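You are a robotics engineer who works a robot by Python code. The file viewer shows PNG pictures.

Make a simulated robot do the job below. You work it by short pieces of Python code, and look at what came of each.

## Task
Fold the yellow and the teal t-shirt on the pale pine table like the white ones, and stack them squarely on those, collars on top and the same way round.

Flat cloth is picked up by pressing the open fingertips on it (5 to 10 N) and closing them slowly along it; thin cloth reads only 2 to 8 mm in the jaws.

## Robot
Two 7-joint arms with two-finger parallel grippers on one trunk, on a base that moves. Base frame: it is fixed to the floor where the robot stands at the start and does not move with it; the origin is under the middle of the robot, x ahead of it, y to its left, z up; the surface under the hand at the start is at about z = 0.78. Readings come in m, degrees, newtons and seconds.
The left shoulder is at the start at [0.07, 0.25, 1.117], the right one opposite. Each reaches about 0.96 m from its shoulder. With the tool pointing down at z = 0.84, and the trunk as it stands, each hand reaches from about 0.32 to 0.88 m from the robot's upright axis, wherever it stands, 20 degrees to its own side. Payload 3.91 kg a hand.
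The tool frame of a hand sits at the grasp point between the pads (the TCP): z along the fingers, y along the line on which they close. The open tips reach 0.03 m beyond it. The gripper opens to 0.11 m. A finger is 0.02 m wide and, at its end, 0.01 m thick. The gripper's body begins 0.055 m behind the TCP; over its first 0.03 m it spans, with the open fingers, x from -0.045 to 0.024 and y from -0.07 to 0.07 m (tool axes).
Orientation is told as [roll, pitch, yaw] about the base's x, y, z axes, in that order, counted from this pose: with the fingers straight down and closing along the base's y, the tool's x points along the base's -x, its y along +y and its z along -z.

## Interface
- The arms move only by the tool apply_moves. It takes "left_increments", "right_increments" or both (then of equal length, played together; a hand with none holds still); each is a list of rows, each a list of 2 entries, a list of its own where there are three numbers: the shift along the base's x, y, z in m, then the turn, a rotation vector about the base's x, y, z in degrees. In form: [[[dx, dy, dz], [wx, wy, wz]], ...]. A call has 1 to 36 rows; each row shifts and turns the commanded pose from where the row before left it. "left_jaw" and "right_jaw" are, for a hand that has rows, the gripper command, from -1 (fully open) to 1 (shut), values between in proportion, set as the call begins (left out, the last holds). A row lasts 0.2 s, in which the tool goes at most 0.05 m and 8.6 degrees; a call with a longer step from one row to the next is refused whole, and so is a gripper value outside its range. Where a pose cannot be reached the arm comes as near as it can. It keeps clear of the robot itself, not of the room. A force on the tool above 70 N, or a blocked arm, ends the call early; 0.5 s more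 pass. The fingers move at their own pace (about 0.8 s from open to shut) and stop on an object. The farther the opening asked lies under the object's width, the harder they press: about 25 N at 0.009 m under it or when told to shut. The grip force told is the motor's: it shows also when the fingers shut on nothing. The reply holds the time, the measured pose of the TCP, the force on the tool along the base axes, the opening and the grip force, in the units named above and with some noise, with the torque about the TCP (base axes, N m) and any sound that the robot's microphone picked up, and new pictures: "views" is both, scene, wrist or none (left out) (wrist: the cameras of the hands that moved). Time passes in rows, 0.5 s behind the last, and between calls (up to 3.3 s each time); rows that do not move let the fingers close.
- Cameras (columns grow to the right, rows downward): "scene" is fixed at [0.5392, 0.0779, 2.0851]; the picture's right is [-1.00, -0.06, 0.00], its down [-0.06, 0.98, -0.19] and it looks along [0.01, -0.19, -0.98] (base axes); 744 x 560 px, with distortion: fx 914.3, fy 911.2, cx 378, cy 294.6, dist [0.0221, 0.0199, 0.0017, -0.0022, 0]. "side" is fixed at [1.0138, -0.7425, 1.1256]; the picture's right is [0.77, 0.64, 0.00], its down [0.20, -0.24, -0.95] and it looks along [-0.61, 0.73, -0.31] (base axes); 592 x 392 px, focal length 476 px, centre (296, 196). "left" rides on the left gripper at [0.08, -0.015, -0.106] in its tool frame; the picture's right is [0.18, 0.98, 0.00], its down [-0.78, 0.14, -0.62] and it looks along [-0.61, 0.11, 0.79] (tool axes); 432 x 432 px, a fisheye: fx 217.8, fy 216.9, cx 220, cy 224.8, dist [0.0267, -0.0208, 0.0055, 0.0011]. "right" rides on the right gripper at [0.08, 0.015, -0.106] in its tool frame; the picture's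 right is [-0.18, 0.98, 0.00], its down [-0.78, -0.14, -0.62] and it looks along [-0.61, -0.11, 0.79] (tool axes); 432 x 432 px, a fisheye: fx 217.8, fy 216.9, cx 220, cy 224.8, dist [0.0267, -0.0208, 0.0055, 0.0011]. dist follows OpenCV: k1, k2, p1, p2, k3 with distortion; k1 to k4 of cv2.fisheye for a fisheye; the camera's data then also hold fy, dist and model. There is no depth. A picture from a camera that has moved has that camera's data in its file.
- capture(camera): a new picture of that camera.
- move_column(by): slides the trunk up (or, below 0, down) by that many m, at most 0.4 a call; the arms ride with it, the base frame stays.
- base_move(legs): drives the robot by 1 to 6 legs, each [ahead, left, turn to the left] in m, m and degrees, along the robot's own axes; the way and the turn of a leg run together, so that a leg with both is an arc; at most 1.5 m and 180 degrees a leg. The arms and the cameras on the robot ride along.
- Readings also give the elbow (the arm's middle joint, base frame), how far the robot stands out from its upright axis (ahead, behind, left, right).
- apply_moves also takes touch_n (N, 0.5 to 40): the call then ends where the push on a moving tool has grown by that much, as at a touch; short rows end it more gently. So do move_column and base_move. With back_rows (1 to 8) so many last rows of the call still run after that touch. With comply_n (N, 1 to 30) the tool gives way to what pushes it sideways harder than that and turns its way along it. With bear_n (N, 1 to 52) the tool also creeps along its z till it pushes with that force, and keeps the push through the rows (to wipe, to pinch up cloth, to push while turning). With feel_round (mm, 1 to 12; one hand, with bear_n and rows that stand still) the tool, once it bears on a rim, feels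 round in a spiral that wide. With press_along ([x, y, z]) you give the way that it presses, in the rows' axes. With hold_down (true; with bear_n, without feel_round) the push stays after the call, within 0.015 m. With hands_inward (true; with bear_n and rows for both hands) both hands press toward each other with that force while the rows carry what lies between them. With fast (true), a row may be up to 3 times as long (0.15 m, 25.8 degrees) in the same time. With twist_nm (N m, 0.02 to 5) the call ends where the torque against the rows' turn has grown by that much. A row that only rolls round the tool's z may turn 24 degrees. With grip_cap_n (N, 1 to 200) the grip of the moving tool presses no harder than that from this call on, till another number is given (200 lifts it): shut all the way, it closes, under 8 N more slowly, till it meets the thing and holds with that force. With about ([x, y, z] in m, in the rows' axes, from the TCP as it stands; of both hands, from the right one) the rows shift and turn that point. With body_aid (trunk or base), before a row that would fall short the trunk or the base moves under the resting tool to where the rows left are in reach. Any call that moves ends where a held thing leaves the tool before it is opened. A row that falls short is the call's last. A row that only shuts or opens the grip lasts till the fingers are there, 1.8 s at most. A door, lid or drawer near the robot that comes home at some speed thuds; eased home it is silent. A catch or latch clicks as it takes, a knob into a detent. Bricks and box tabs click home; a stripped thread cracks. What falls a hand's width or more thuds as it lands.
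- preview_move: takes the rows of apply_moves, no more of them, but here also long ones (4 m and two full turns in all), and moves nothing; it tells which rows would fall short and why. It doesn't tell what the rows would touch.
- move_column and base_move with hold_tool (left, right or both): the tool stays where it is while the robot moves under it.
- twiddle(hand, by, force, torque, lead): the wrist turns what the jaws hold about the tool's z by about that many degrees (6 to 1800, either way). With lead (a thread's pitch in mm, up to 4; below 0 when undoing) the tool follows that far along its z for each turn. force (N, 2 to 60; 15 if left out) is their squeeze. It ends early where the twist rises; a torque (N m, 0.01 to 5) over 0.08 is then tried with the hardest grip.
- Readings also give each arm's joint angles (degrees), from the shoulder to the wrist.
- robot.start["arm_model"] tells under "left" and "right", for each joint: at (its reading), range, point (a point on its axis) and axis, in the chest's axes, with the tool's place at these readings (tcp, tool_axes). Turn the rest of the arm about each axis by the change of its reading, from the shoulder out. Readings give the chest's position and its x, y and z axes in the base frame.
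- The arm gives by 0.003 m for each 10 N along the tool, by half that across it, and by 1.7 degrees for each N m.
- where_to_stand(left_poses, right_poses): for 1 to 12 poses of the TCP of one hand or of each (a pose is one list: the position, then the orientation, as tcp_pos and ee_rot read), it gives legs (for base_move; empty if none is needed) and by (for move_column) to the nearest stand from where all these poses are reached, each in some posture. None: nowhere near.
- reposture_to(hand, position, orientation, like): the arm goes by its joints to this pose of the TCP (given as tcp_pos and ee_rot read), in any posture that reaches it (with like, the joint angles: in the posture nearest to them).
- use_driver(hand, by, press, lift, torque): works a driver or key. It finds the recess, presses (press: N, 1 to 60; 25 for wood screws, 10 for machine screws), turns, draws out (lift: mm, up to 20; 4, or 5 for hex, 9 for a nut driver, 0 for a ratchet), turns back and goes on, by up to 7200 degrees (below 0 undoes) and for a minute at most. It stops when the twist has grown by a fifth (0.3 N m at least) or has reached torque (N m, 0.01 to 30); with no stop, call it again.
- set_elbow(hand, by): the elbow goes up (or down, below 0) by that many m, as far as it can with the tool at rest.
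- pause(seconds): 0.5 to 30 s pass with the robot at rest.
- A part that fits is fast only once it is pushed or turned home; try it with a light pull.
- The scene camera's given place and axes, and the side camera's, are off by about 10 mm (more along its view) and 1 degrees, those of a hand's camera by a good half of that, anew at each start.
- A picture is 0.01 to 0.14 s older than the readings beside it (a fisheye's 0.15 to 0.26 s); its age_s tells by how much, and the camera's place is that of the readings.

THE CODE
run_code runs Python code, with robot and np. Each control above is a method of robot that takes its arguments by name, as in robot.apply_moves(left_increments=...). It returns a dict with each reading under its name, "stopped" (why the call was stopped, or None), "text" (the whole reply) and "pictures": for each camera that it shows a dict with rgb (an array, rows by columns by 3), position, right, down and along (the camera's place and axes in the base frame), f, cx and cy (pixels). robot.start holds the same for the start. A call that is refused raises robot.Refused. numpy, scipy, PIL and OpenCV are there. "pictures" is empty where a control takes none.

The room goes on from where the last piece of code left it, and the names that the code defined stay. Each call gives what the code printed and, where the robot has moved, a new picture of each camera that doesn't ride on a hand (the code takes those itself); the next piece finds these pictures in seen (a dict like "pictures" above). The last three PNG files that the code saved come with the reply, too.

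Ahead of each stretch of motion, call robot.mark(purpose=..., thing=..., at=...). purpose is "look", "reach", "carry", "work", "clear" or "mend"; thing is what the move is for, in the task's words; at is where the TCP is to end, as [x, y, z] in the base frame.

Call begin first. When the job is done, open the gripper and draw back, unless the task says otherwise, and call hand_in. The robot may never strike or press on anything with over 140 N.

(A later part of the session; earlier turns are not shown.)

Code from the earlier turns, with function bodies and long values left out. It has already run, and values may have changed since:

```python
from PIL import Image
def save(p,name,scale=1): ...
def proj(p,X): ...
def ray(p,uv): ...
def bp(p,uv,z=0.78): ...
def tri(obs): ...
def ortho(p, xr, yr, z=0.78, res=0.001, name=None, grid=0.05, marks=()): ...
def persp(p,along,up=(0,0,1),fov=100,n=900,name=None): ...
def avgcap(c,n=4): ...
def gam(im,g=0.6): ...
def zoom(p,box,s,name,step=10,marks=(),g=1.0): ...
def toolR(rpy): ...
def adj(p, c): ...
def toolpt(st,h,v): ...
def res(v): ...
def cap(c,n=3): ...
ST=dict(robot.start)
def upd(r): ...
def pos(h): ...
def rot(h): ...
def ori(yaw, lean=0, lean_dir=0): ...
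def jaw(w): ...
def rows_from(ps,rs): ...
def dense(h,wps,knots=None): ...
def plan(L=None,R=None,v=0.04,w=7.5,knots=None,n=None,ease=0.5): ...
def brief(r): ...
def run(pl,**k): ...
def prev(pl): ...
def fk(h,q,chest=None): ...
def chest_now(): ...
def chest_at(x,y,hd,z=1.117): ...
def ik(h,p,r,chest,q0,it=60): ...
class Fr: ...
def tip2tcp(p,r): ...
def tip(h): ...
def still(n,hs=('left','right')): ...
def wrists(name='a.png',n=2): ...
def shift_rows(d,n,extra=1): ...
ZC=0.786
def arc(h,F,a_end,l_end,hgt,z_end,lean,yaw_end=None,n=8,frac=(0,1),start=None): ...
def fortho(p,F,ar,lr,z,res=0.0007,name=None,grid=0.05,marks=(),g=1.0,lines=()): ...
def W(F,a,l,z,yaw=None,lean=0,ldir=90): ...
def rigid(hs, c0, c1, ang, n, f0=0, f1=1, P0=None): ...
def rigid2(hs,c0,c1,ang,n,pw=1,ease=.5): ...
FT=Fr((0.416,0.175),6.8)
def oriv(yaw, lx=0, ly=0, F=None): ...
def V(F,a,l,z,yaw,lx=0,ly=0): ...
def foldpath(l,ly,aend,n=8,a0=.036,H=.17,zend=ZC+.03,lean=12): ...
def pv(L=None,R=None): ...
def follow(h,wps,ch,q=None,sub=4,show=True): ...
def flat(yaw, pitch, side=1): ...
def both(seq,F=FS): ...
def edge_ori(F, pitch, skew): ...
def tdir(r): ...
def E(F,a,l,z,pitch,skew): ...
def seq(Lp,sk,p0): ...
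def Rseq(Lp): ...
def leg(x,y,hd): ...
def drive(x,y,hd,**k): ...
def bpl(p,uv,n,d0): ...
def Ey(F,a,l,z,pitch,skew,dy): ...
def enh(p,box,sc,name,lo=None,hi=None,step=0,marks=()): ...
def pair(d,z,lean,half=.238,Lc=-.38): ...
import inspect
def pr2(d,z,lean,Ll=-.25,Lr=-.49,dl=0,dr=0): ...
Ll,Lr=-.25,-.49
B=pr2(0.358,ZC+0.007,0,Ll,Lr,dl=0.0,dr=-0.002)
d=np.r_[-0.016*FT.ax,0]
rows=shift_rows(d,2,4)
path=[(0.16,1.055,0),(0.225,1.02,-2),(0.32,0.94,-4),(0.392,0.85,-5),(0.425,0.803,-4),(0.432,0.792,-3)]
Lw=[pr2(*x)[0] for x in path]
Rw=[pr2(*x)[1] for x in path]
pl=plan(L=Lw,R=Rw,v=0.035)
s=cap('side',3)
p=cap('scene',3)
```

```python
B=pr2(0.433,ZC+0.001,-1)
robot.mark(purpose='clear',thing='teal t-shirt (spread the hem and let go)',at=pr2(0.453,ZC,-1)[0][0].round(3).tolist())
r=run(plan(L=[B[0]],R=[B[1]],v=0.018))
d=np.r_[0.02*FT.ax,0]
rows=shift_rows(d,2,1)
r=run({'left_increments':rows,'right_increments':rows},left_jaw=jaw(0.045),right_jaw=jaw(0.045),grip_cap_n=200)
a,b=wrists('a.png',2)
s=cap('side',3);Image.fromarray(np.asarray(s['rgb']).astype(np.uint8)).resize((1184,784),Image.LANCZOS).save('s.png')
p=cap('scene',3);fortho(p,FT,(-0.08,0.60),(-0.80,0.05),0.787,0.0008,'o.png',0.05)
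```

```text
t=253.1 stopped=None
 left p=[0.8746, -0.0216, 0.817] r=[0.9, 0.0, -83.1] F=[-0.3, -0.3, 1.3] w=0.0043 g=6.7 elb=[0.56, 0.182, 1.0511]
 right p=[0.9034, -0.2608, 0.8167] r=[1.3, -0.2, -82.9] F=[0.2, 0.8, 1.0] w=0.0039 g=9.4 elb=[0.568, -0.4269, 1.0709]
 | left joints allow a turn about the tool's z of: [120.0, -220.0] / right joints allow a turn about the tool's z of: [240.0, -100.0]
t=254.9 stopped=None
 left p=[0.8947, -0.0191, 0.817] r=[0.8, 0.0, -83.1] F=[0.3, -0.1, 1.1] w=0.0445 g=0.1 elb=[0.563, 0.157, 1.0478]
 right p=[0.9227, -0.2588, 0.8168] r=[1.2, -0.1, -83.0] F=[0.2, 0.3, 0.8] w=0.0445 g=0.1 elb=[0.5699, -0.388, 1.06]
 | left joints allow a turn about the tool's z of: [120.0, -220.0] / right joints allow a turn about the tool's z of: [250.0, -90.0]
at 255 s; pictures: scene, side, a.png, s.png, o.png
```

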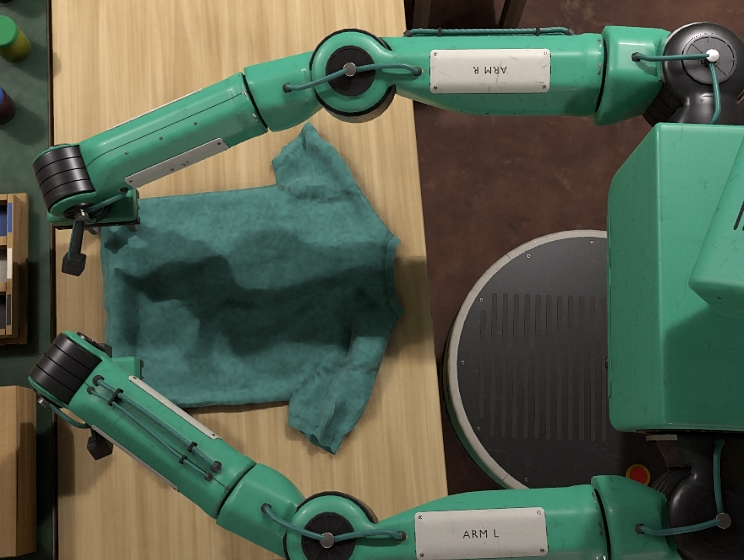

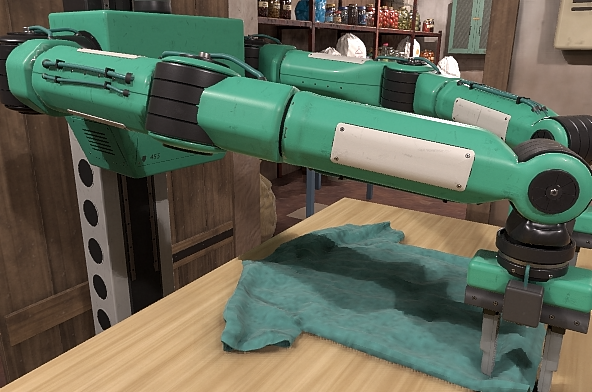

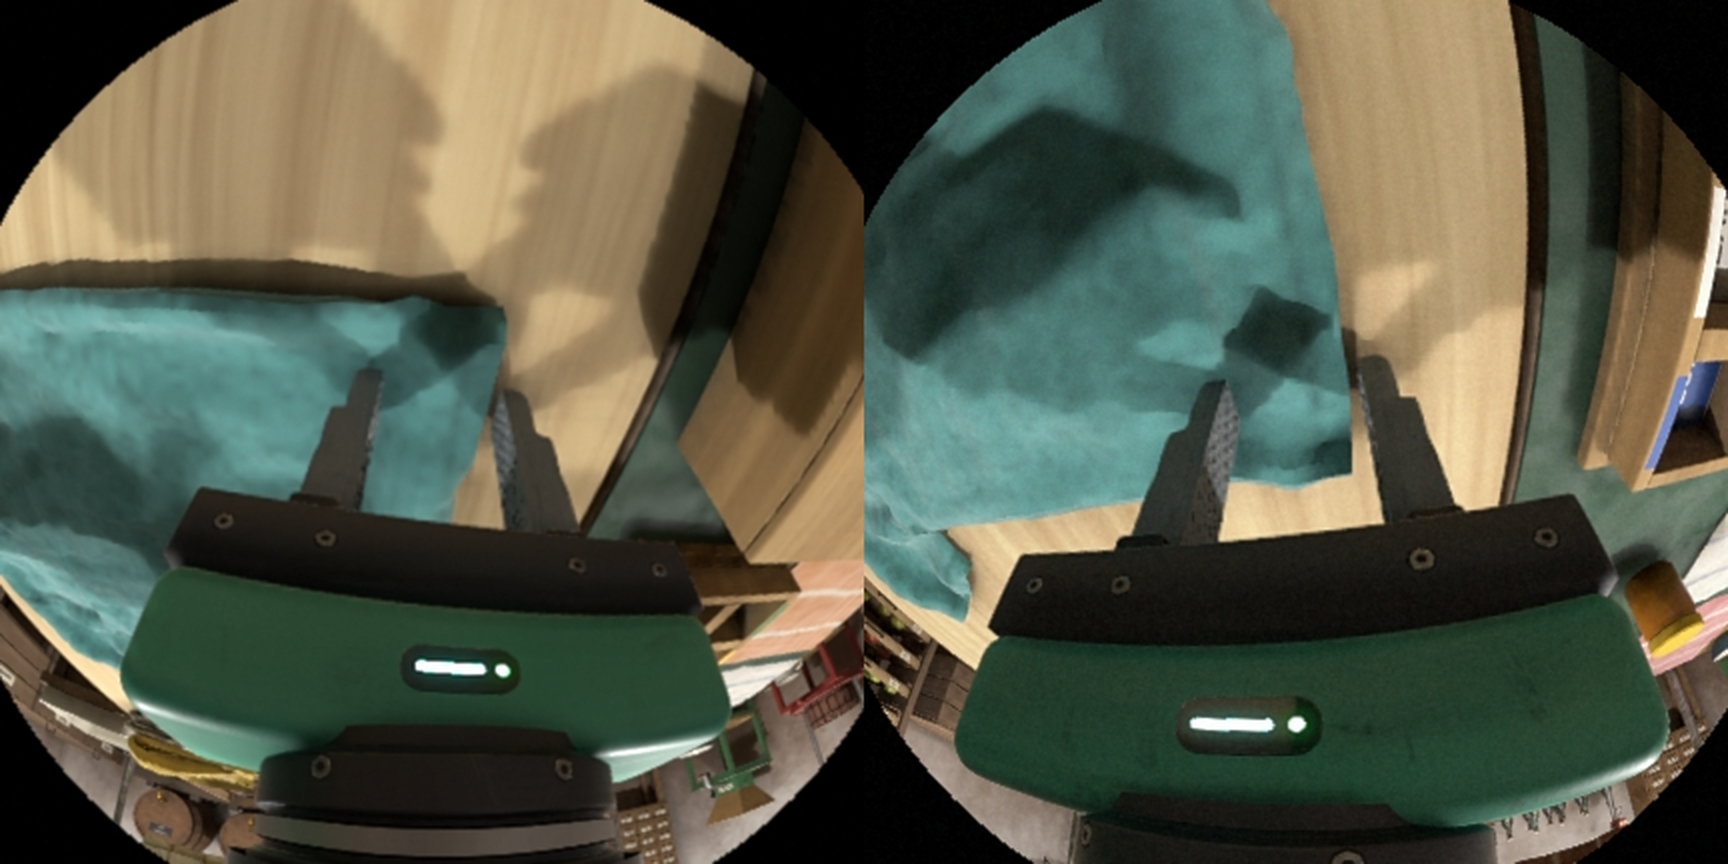

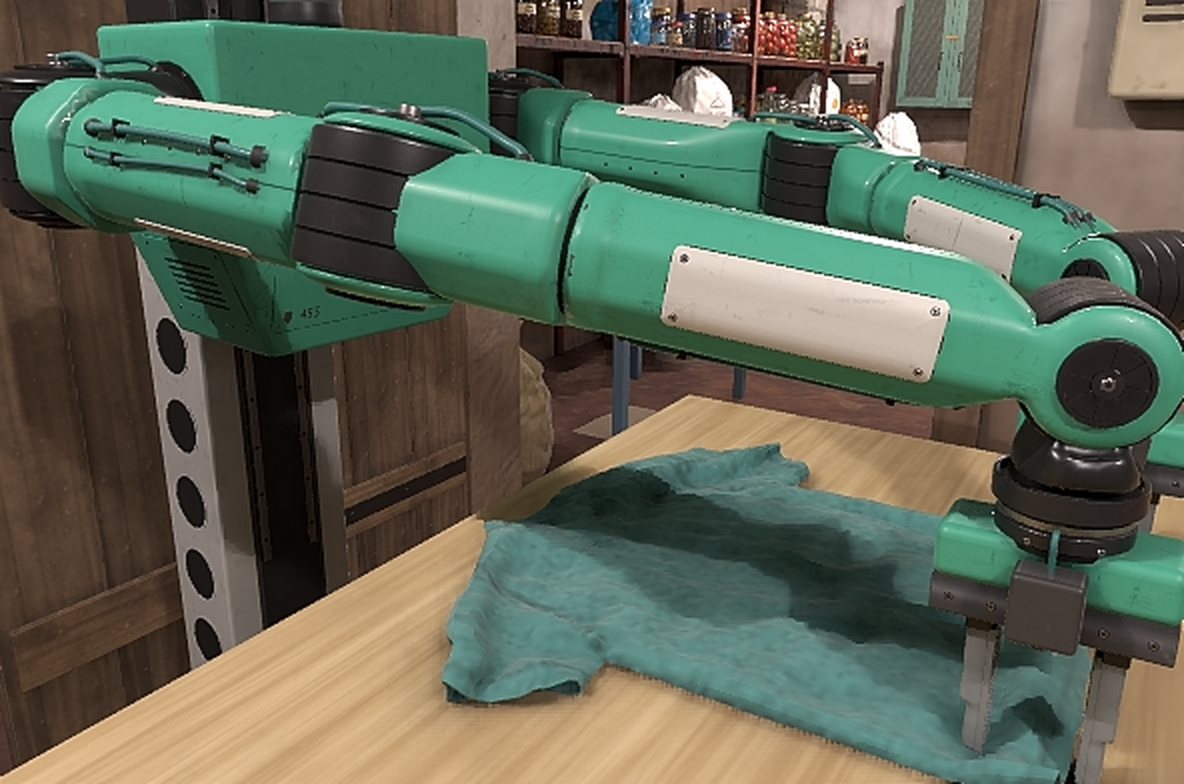

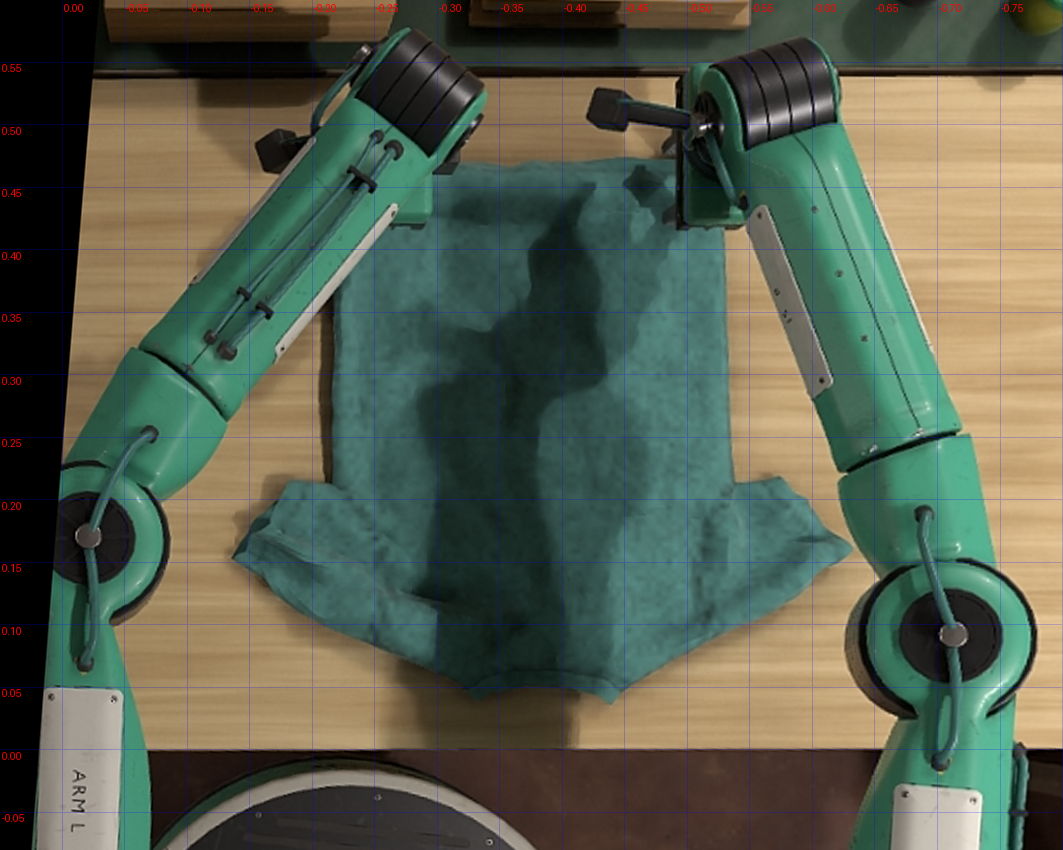

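```python
FC=Fr(FT.w(0.04,-0.384,0)[:2],8.7)
def segd(a,b,c,d):
    t=np.linspace(0,1,12)[:,None];P=a+(b-a)*t;Q=c+(d-c)*t
    return np.linalg.norm(P[:,None]-Q[None],axis=-1).min()
def foldw(s,a,l0,l1,hgt,zend,yaw=8.7,lean=15,comb=.06,cl=16):
    ld=FC.ang-90*s
    def P(a,l,z,ln):
        r=ori(yaw,ln,ld);return (tip2tcp(FC.w(a,s*l,z),r),r)
    o=[P(a,l0+.016,ZC+.06,0),P(a,l0+.016,ZC,0)]
    for k in (1,2,3,4):
        t=k/4;ph=np.pi*t;u=.35*t+.65*(1-np.cos(ph))/2
        o.append(P(a,l0+(l1-l0)*u,ZC+(zend-ZC)*t+hgt*np.sin(ph),lean*t))
    o+=[P(a,l1-.004,zend+.003,-cl),P(a,l1-comb-.004,zend+.002,-cl),P(a,l1-comb-.01,zend+.05,-10)]
    return o
def evalst(Lw,Rw,st,qL=None,qR=None,z=1.079):
    ch=chest_at(*st,z=z);res={}
    for h,w,q0 in(('left',Lw,qL),('right',Rw,qR)):
        q=np.array(ST[h+'_joint angles'] if q0 is None else q0,float);q[3]=max(q[3],60);o=[]
        q,e,J=ik(h,w[0][0],w[0][1],ch,q,120)
        for p,r in w:
            q,e,J=ik(h,p,r,ch,q);o.append((q,e,J,p))
        res[h]=o
    em=max(x[1] for h in res for x in res[h]);dm=9
    for (q,e,J,p),(q2,e2,J2,p2) in zip(res['left'],res['right']):
        A=[(J[1],J[3]),(J[3],J[5]),(J[5],p)];B=[(J2[1],J2[3]),(J2[3],J2[5]),(J2[5],p2)]
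        dm=min(dm,min(segd(*x,*y) for x in A for y in B))
    el=min(x[0][3] for h in res for x in res[h]);j2=min(x[0][1] for h in res for x in res[h])
    return em,dm,el,j2,res
def xmax(y,dep=-.33): return 0.416+(dep-(y-.175)*.1184)/.993
for s in (1,-1):
    hem=foldw(s,.414,.122,.069,.028,ZC+.018);slv=foldw(s,.13,.2,-.015,.09,ZC+.026)
    for nm,(Lw,Rw) in (('Lhem',(hem,slv)),('Rhem',(slv,hem))):
        out=[]
        for y in (0.05,-.03,-.1,-.17,-.24,-.31,-.38):
            for hd in (-35,-25,-12,0,12,25,35,45):
                em,dm,el,j2,_=evalst(Lw,Rw,(xmax(y),y,hd))
                if em<.002: out.append((round(dm,3),y,hd,round(el),round(j2)))
        out.sort(reverse=True);print(s,nm,out[:9])
```

```text
1 Lhem [(np.float64(0.227), 0.05, -35, 54, -20), (np.float64(0.21), 0.05, -25, 33, -9), (np.float64(0.207), -0.03, -25, 54, -19), (np.float64(0.178), -0.03, -12, 24, -4), (np.float64(0.173), -0.1, -12, 45, -14), (np.float64(0.126), -0.17, 0, 33, -10), (np.float64(0.111), -0.24, 0, 45, -20), (np.float64(0.04), -0.31, 12, 24, -16)]
1 Rhem [(np.float64(0.192), -0.38, 45, 45, -18), (np.float64(0.175), -0.31, 35, 43, -16), (np.float64(0.149), -0.24, 25, 40, -13), (np.float64(0.088), -0.17, 12, 22, -9), (np.float64(0.083), -0.1, 12, 40, -18), (np.float64(0.013), -0.03, 0, 11, -16)]
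-1 Lhem [(np.float64(0.214), -0.1, -35, 52, -21), (np.float64(0.198), -0.17, -25, 51, -19), (np.float64(0.194), -0.03, -35, 31, -13), (np.float64(0.18), -0.1, -25, 31, -10), (np.float64(0.162), -0.24, -12, 41, -14), (np.float64(0.109), -0.31, 0, 26, -11), (np.float64(0.103), -0.38, 0, 42, -21)]
-1 Rhem [(np.float64(0.15), -0.38, 25, 40, -13), (np.float64(0.094), -0.31, 12, 22, -8), (np.float64(0.083), -0.24, 12, 40, -19), (np.float64(0.013), -0.17, 0, 6, -17)]
at 255 s; pictures: none, as the robot has not moved
```

```python
W_={}
for s in (1,-1):
    W_[s]=(foldw(s,.414,.122,.069,.028,ZC+.018),foldw(s,.13,.2,-.015,.09,ZC+.026))
for y in (-.02,-.05,-.07,-.09,-.12,-.15):
    for hd in (-16,-20,-24,-28,-32):
        o=[]
        for s in (1,-1):
            em,dm,el,j2,_=evalst(*W_[s],(xmax(y),y,hd));o.append('e%.3f d%.3f el%d j2 %d'%(em,dm,el,j2))
        print(y,round(xmax(y),3),hd,o)
print(robot.start['text'][:1500])
```

```text
-0.02 0.107 -16 ['e0.000 d0.189 el33 j2 -7', 'e0.222 d0.094 el3 j2 -21']
-0.02 0.107 -20 ['e0.000 d0.199 el43 j2 -11', 'e0.280 d0.074 el3 j2 -17']
-0.02 0.107 -24 ['e0.000 d0.206 el50 j2 -16', 'e0.158 d0.061 el3 j2 -14']
-0.02 0.107 -28 ['e0.000 d0.212 el57 j2 -20', 'e0.179 d0.044 el3 j2 -7']
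-0.02 0.107 -32 ['e0.037 d0.222 el62 j2 -22', 'e0.004 d0.167 el3 j2 -8']
-0.05 0.111 -16 ['e0.000 d0.188 el42 j2 -11', 'e0.193 d0.068 el3 j2 -20']
-0.05 0.111 -20 ['e0.000 d0.197 el49 j2 -15', 'e0.144 d0.055 el3 j2 -17']
-0.05 0.111 -24 ['e0.000 d0.203 el56 j2 -20', 'e0.127 d0.051 el3 j2 -6']
-0.05 0.111 -28 ['e0.029 d0.212 el62 j2 -22', 'e0.000 d0.165 el9 j2 -7']
-0.05 0.111 -32 ['e0.096 d0.227 el67 j2 -22', 'e0.000 d0.190 el30 j2 -11']
-0.07 0.113 -16 ['e0.000 d0.186 el46 j2 -14', 'e0.160 d0.062 el3 j2 -20']
-0.07 0.113 -20 ['e0.000 d0.194 el53 j2 -18', 'e0.153 d0.039 el3 j2 -12']
-0.07 0.113 -24 ['e0.001 d0.201 el59 j2 -22', 'e0.208 d0.026 el3 j2 -6']
-0.07 0.113 -28 ['e0.070 d0.214 el65 j2 -22', 'e0.000 d0.180 el26 j2 -9']
-0.07 0.113 -32 ['e0.135 d0.228 el69 j2 -22', 'e0.000 d0.199 el38 j2 -14']
-0.09 0.115 -16 ['e0.000 d0.183 el50 j2 -16', 'e0.130 d0.041 el3 j2 -15']
-0.09 0.115 -20 ['e0.000 d0.191 el57 j2 -21', 'e0.184 d0.026 el3 j2 -8']
-0.09 0.115 -24 ['e0.045 d0.202 el62 j2 -22', 'e0.000 d0.168 el21 j2 -7']
-0.09 0.115 -28 ['e0.112 d0.218 el68 j2 -22', 'e0.000 d0.189 el35 j2 -12']
-0.09 0.115 -32 ['e0.173 d0.230 el68 j2 -22', 'e0.000 d0.204 el44 j2 -16']
-0.12 0.119 -16 ['e0.000 d0.179 el55 j2 -21', 'e0.174 d0.023 el3 j2 -10']
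-0.12 0.119 -20 ['e0.041 d0.189 el61 j2 -22', 'e0.000 d0.161 el21 j2 -6']
-0.12 0.119 -24 ['e0.109 d0.207 el66 j2 -22', 'e0.000 d0.183 el35 j2 -11']
-0.12 0.119 -28 ['e0.172 d0.220 el67 j2 -22', 'e0.000 d0.199 el44 j2 -15']
-0.12 0.119 -32 ['e0.230 d0.233 el66 j2 -22', 'e0.000 d0.210 el51 j2 -20']
-0.15 0.122 -16 ['e0.039 d0.176 el60 j2 -22', 'e0.000 d0.152 el20 j2 -6']
-0.15 0.122 -20 ['e0.109 d0.194 el65 j2 -22', 'e0.000 d0.175 el34 j2 -10']
-0.15 0.122 -24 ['e0.172 d0.210 el66 j2 -22', 'e0.000 d0.191 el44 j2 -15']
-0.15 0.122 -28 ['e0.231 d0.224 el65 j2 -22', 'e0.000 d0.204 el51 j2 -19']
-0.15 0.122 -32 ['e0.285 d0.237 el65 j2 -22', 'e0.017 d0.213 el57 j2 -22']
time_s: 0.0
left_tcp_pos: [0.653, 0.0277, 1.1091]
left_ee_rot: [-0.2, -0.1, -0.2]
left_wrist_force: [0.0, 0.0, 0.0]
left_wrist_torque: [0.0, 0.0, 0.0]
left_grip_width: 0.11
left_grip_force: 0.1
left_joint angles: [110.0, 14.7, -93.7, 72.4, 108.0, -96.7, 58.0]
left_elbow: [0.439, 0.3322, 1.2501]
right_tcp_pos: [0.4405, -0.3471, 1.0607]
right_ee_rot: [0.1, -0.3, -0.3]
right_wrist_force: [0.0, 0.0, 0.0]
right_wrist_torque: [0.0, 0.0, 0.0]
right_grip_width: 0.11
right_grip_force: 0.0
right_joint angles: [121.9, 71.3, -103.1, 123.5, -72.5, 98.5, -127.4]
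right_elbow: [0.197, -0.6231, 1.19]
trunk travel left (down, up): [-0.552, 0.388]
robot x, y, heading: [-0.0016, -0.0023, 0.1]
stands out: [0.71, 0.29, 0.4, 0.7]
chest position: [0.0042, -0.0015, 1.1166]
chest axes: [[1.0, 0.0, -0.0038], [0.0, 1.0, 0.0014], [0.0038, -0.0014, 1.0]]
at 255 s; pictures: none, as the robot has not moved
```

```python
def Wc(a,l,z,yaw=8.7,lean=0,ldir=90): return W(FC,a,l,z,yaw,lean,ldir)
la=FC.f(tip('left'));ra=FC.f(tip('right'));print(la,ra)
Lw=[Wc(la[0]-.002,la[1],ZC+.028,-80),Wc(.41,.13,ZC+.055,-40),Wc(.412,.137,ZC+.058,8.7)]
Rw=[Wc(ra[0]-.006,ra[1],ZC+.03,-80),Wc(.29,-.075,ZC+.075,-40),Wc(.14,.05,ZC+.08,8.7)]
pl=plan(L=Lw,R=Rw,knots=[0,1.2,6,11.5],v=.045,w=8.4,ease=.25);prev(pl)
robot.mark(purpose='reach',thing='teal t-shirt (left hem corner and left sleeve)',at=Wc(.412,.137,ZC)[0].round(3).tolist())
r=run(pl,left_jaw=jaw(.04),right_jaw=jaw(.04))
r=drive(0.112,-0.075,-16,hold_tool='both')
a,b=wrists('a.png',2)
p=cap('scene',3);fortho(p,FC,(-0.08,0.52),(-0.32,0.32),0.789,0.0007,'o.png',0.05)
```

```text
[0.41700454 0.12082672] [ 0.40863293 -0.12040838]
14 rows: every row is in reach
t=258.8 stopped=None
 left p=[0.8881, -0.0041, 0.874] r=[0.3, 0.1, 8.6] F=[0.2, -0.1, 0.6] w=0.0402 g=0.2 elb=[0.5609, 0.1781, 1.0799]
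 right p=[0.6328, -0.1311, 0.896] r=[-0.2, -0.2, 8.7] F=[-0.1, 0.3, 0.5] w=0.0406 g=0.0 elb=[0.5511, -0.489, 1.1472]
 | left joints allow a turn about the tool's z of: [210.0, -130.0] / right joints allow a turn about the tool's z of: [310.0, -60.0]
t=261.9 stopped=None
 left p=[0.8873, -0.007, 0.8741] r=[0.0, 0.0, 8.3] F=[0.0, -0.4, 0.6] w=0.0402 g=0.0 elb=[0.6311, 0.265, 1.088]
 right p=[0.6325, -0.1325, 0.896] r=[-0.1, 0.2, 8.6] F=[0.0, 0.3, 0.7] w=0.0406 g=0.0 elb=[0.483, -0.4689, 1.1421]
[0.1124, -0.075, -15.7] [0.118, -0.0753, 1.0792]
at 262 s; pictures: scene, side, a.png, o.png
```

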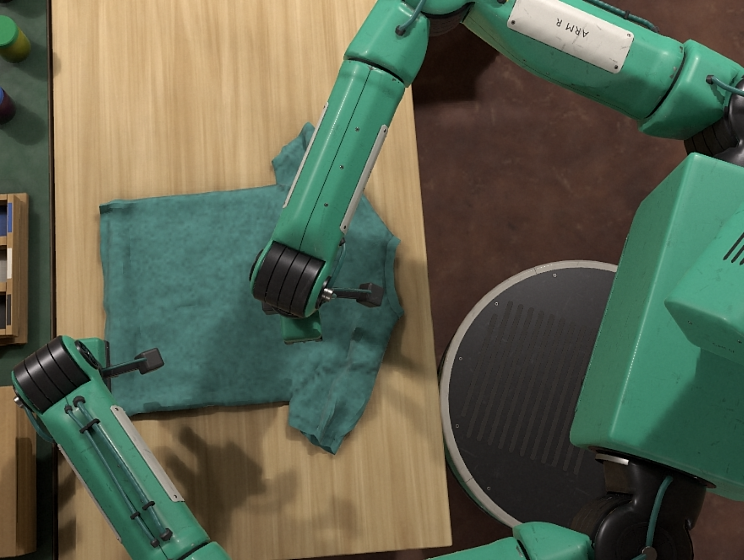

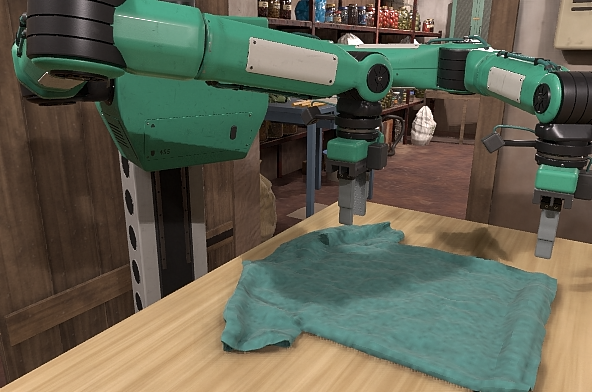

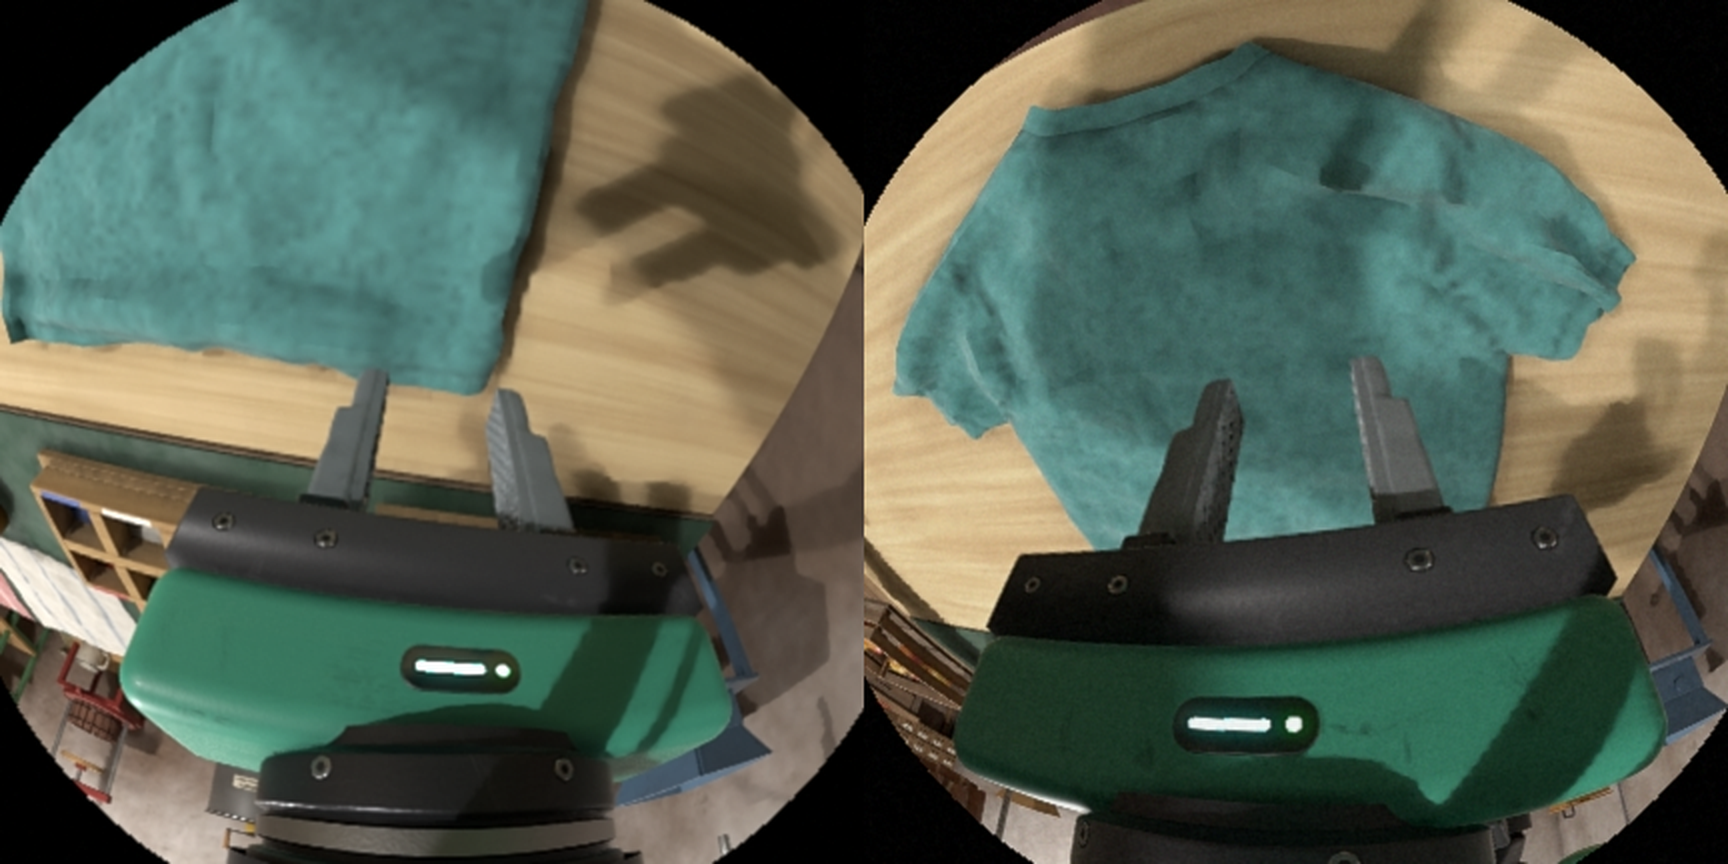

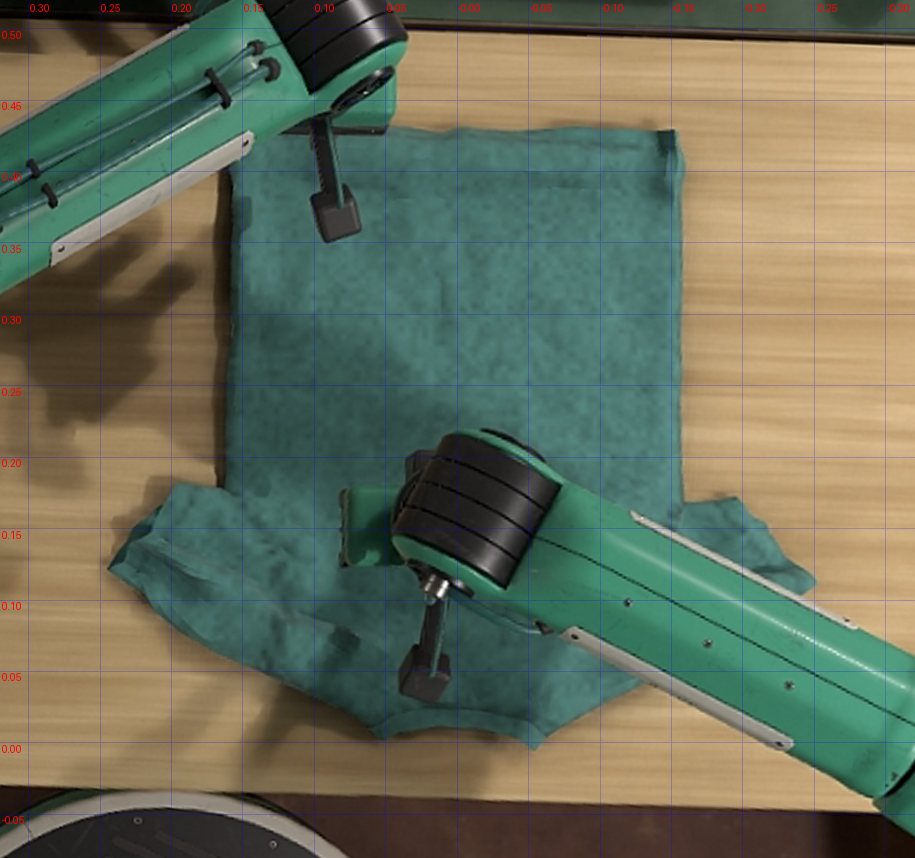

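```python
b=cap('right',5);s=cap('side',5);p=cap('scene',5)
enh(b,(190,10,410,200),5,'a.png',step=10)
enh(s,(200,200,420,370),5,'s.png',step=10)
I1=fortho(b,FC,(-0.02,0.22),(0.03,0.29),0.792,0.0004,None,0.02,g=.8)
I2=fortho(p,FC,(-0.02,0.22),(0.03,0.29),0.792,0.0004,None,0.02,g=.8)
Image.fromarray(np.hstack([np.asarray(I1),np.asarray(I2)])).save('o.png')
```

```text
at 262 s; pictures: a.png, s.png, o.png
```

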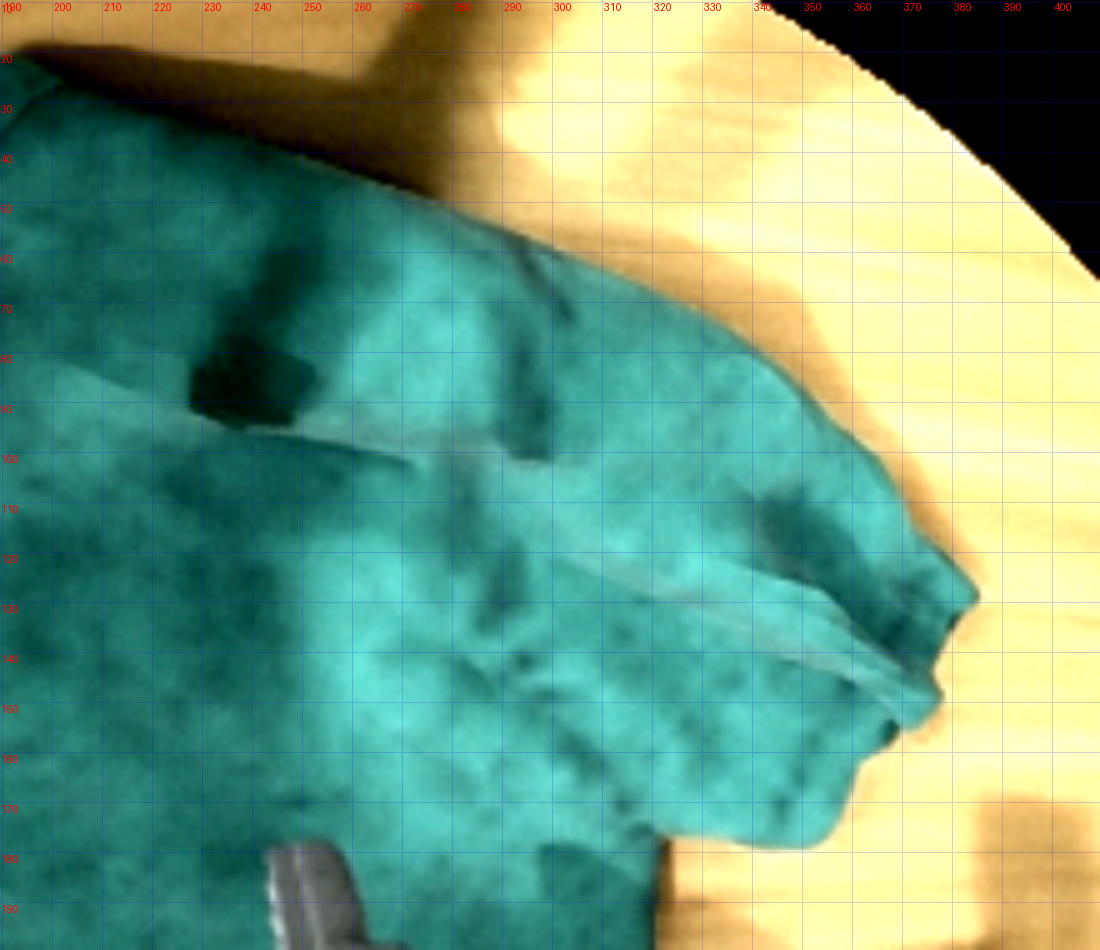

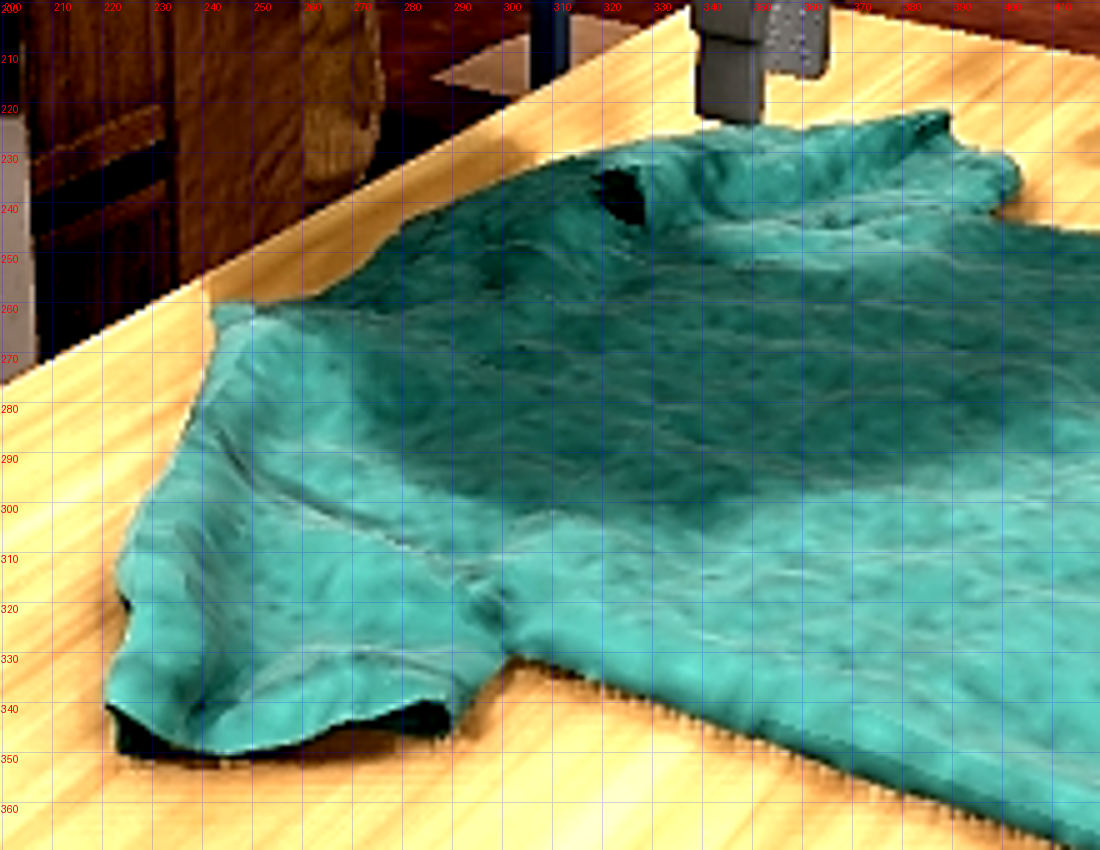

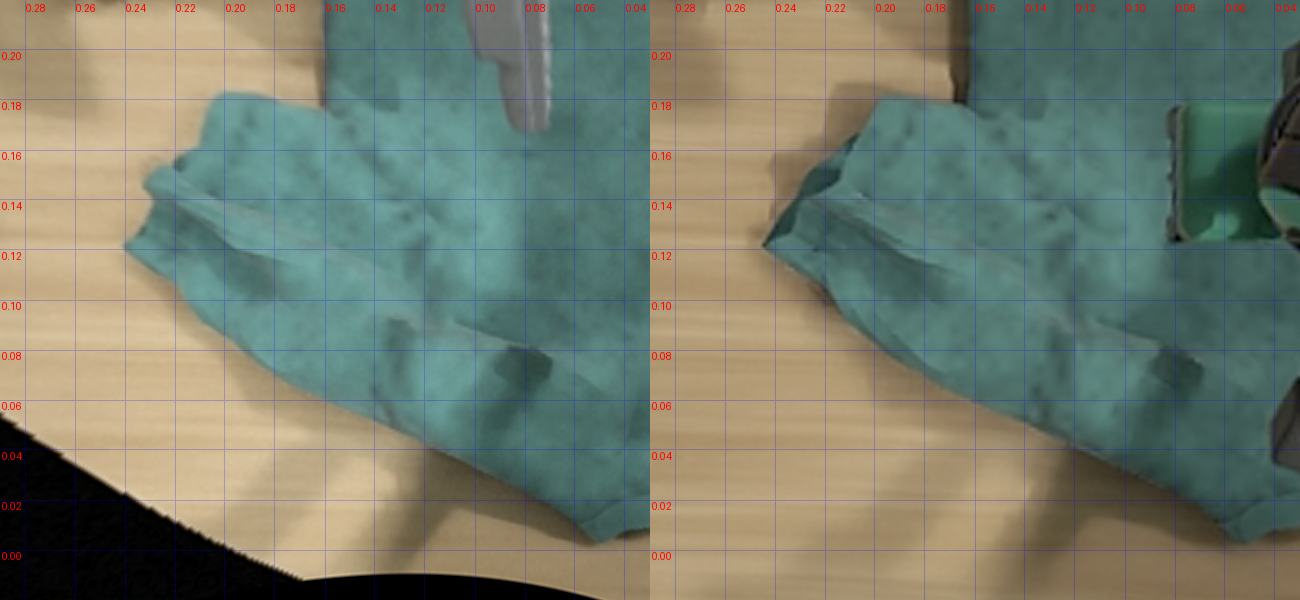

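```python
a=cap('left',4)
fortho(a,FC,(0.33,0.47),(0.06,0.22),0.790,0.00025,'o.png',0.02,marks=[FC.f(tip('left'))])
for uvb,uvs in [((376,150),(388,222))]:
    X=tri([(b,uvb),(s,uvs)]) if 'list' in inspect.getsource(tri) or True else None
    print(X)
```

```text
(array([0.60779255, 0.03684289, 0.80313605]), [1.5095829015499815, 0.8447281907287572])
at 262 s; pictures: o.png
```

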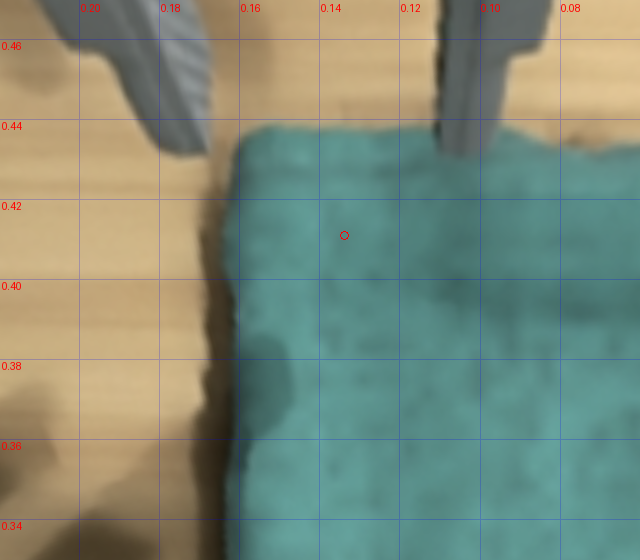

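```python
Lw=[Wc(.414,.139,ZC+.035),Wc(.415,.140,ZC+.004)]
Rw=[Wc(.105,.135,ZC+.055,-8),Wc(.089,.155,ZC+.006,-14)]
pl=plan(L=Lw,R=Rw,knots=[0,3,5.5],v=.032,ease=.7);prev(pl)
robot.mark(purpose='reach',thing='teal t-shirt (pin the hem corner, smooth the left shoulder)',at=Rw[-1][0].round(3).tolist())
r=run(pl)
r=run(still(5),bear_n=3)
robot.mark(purpose='work',thing='teal t-shirt (smooth the left shoulder)',at=Wc(.069,.159,ZC,-14)[0].round(3).tolist())
d=np.r_[-.019*FC.ax+.004*FC.lat,0]
r=run({'right_increments':shift_rows(d,3,0)})
a,b=wrists('a.png',2)
s=cap('side',4);enh(s,(200,200,420,370),5,'s.png',step=10)
p=cap('scene',3);fortho(p,FC,(-0.08,0.52),(-0.32,0.32),0.789,0.0007,'o.png',0.05)
```

```text
8 rows: every row is in reach
t=264.7 stopped=None
 left p=[0.8899, -0.0014, 0.82] r=[-0.1, 0.0, 8.8] F=[0.2, -0.3, 0.2] w=0.0402 g=0.0 elb=[0.6313, 0.264, 1.0598]
 right p=[0.5654, -0.0355, 0.8219] r=[-0.1, 0.0, -14.0] F=[0.2, 0.4, 0.7] w=0.0406 g=0.1 elb=[0.5071, -0.39, 1.109]
 | left joints allow a turn about the tool's z of: [230.0, -110.0] / right joints allow a turn about the tool's z of: [260.0, -90.0]
t=266.1 stopped=None
 left p=[0.8905, -0.0017, 0.8172] r=[-0.2, 0.0, 8.8] F=[-0.2, 0.9, 3.2] w=0.0402 g=0.1 elb=[0.6311, 0.2639, 1.059]
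 right p=[0.5647, -0.0358, 0.8189] r=[-0.1, -0.1, -13.9] F=[0.3, 0.3, 0.8] w=0.0406 g=0.0 elb=[0.5069, -0.39, 1.107]
 | left joints allow a turn about the tool's z of: [230.0, -110.0] / right joints allow a turn about the tool's z of: [260.0, -90.0]
t=267.2 stopped=None
 left p=[0.8905, -0.0017, 0.8171] r=[-0.2, 0.0, 8.8] F=[-0.2, 0.8, 3.4] w=0.0402 g=0.0 elb=[0.6311, 0.2639, 1.0579]
 right p=[0.5457, -0.0348, 0.8188] r=[-0.1, -0.1, -14.0] F=[-0.1, 0.0, 0.7] w=0.0406 g=0.0 elb=[0.5071, -0.3911, 1.1091]
 | right joints allow a turn about the tool's z of: [250.0, -90.0]
at 267 s; pictures: scene, side, a.png, s.png, o.png
```

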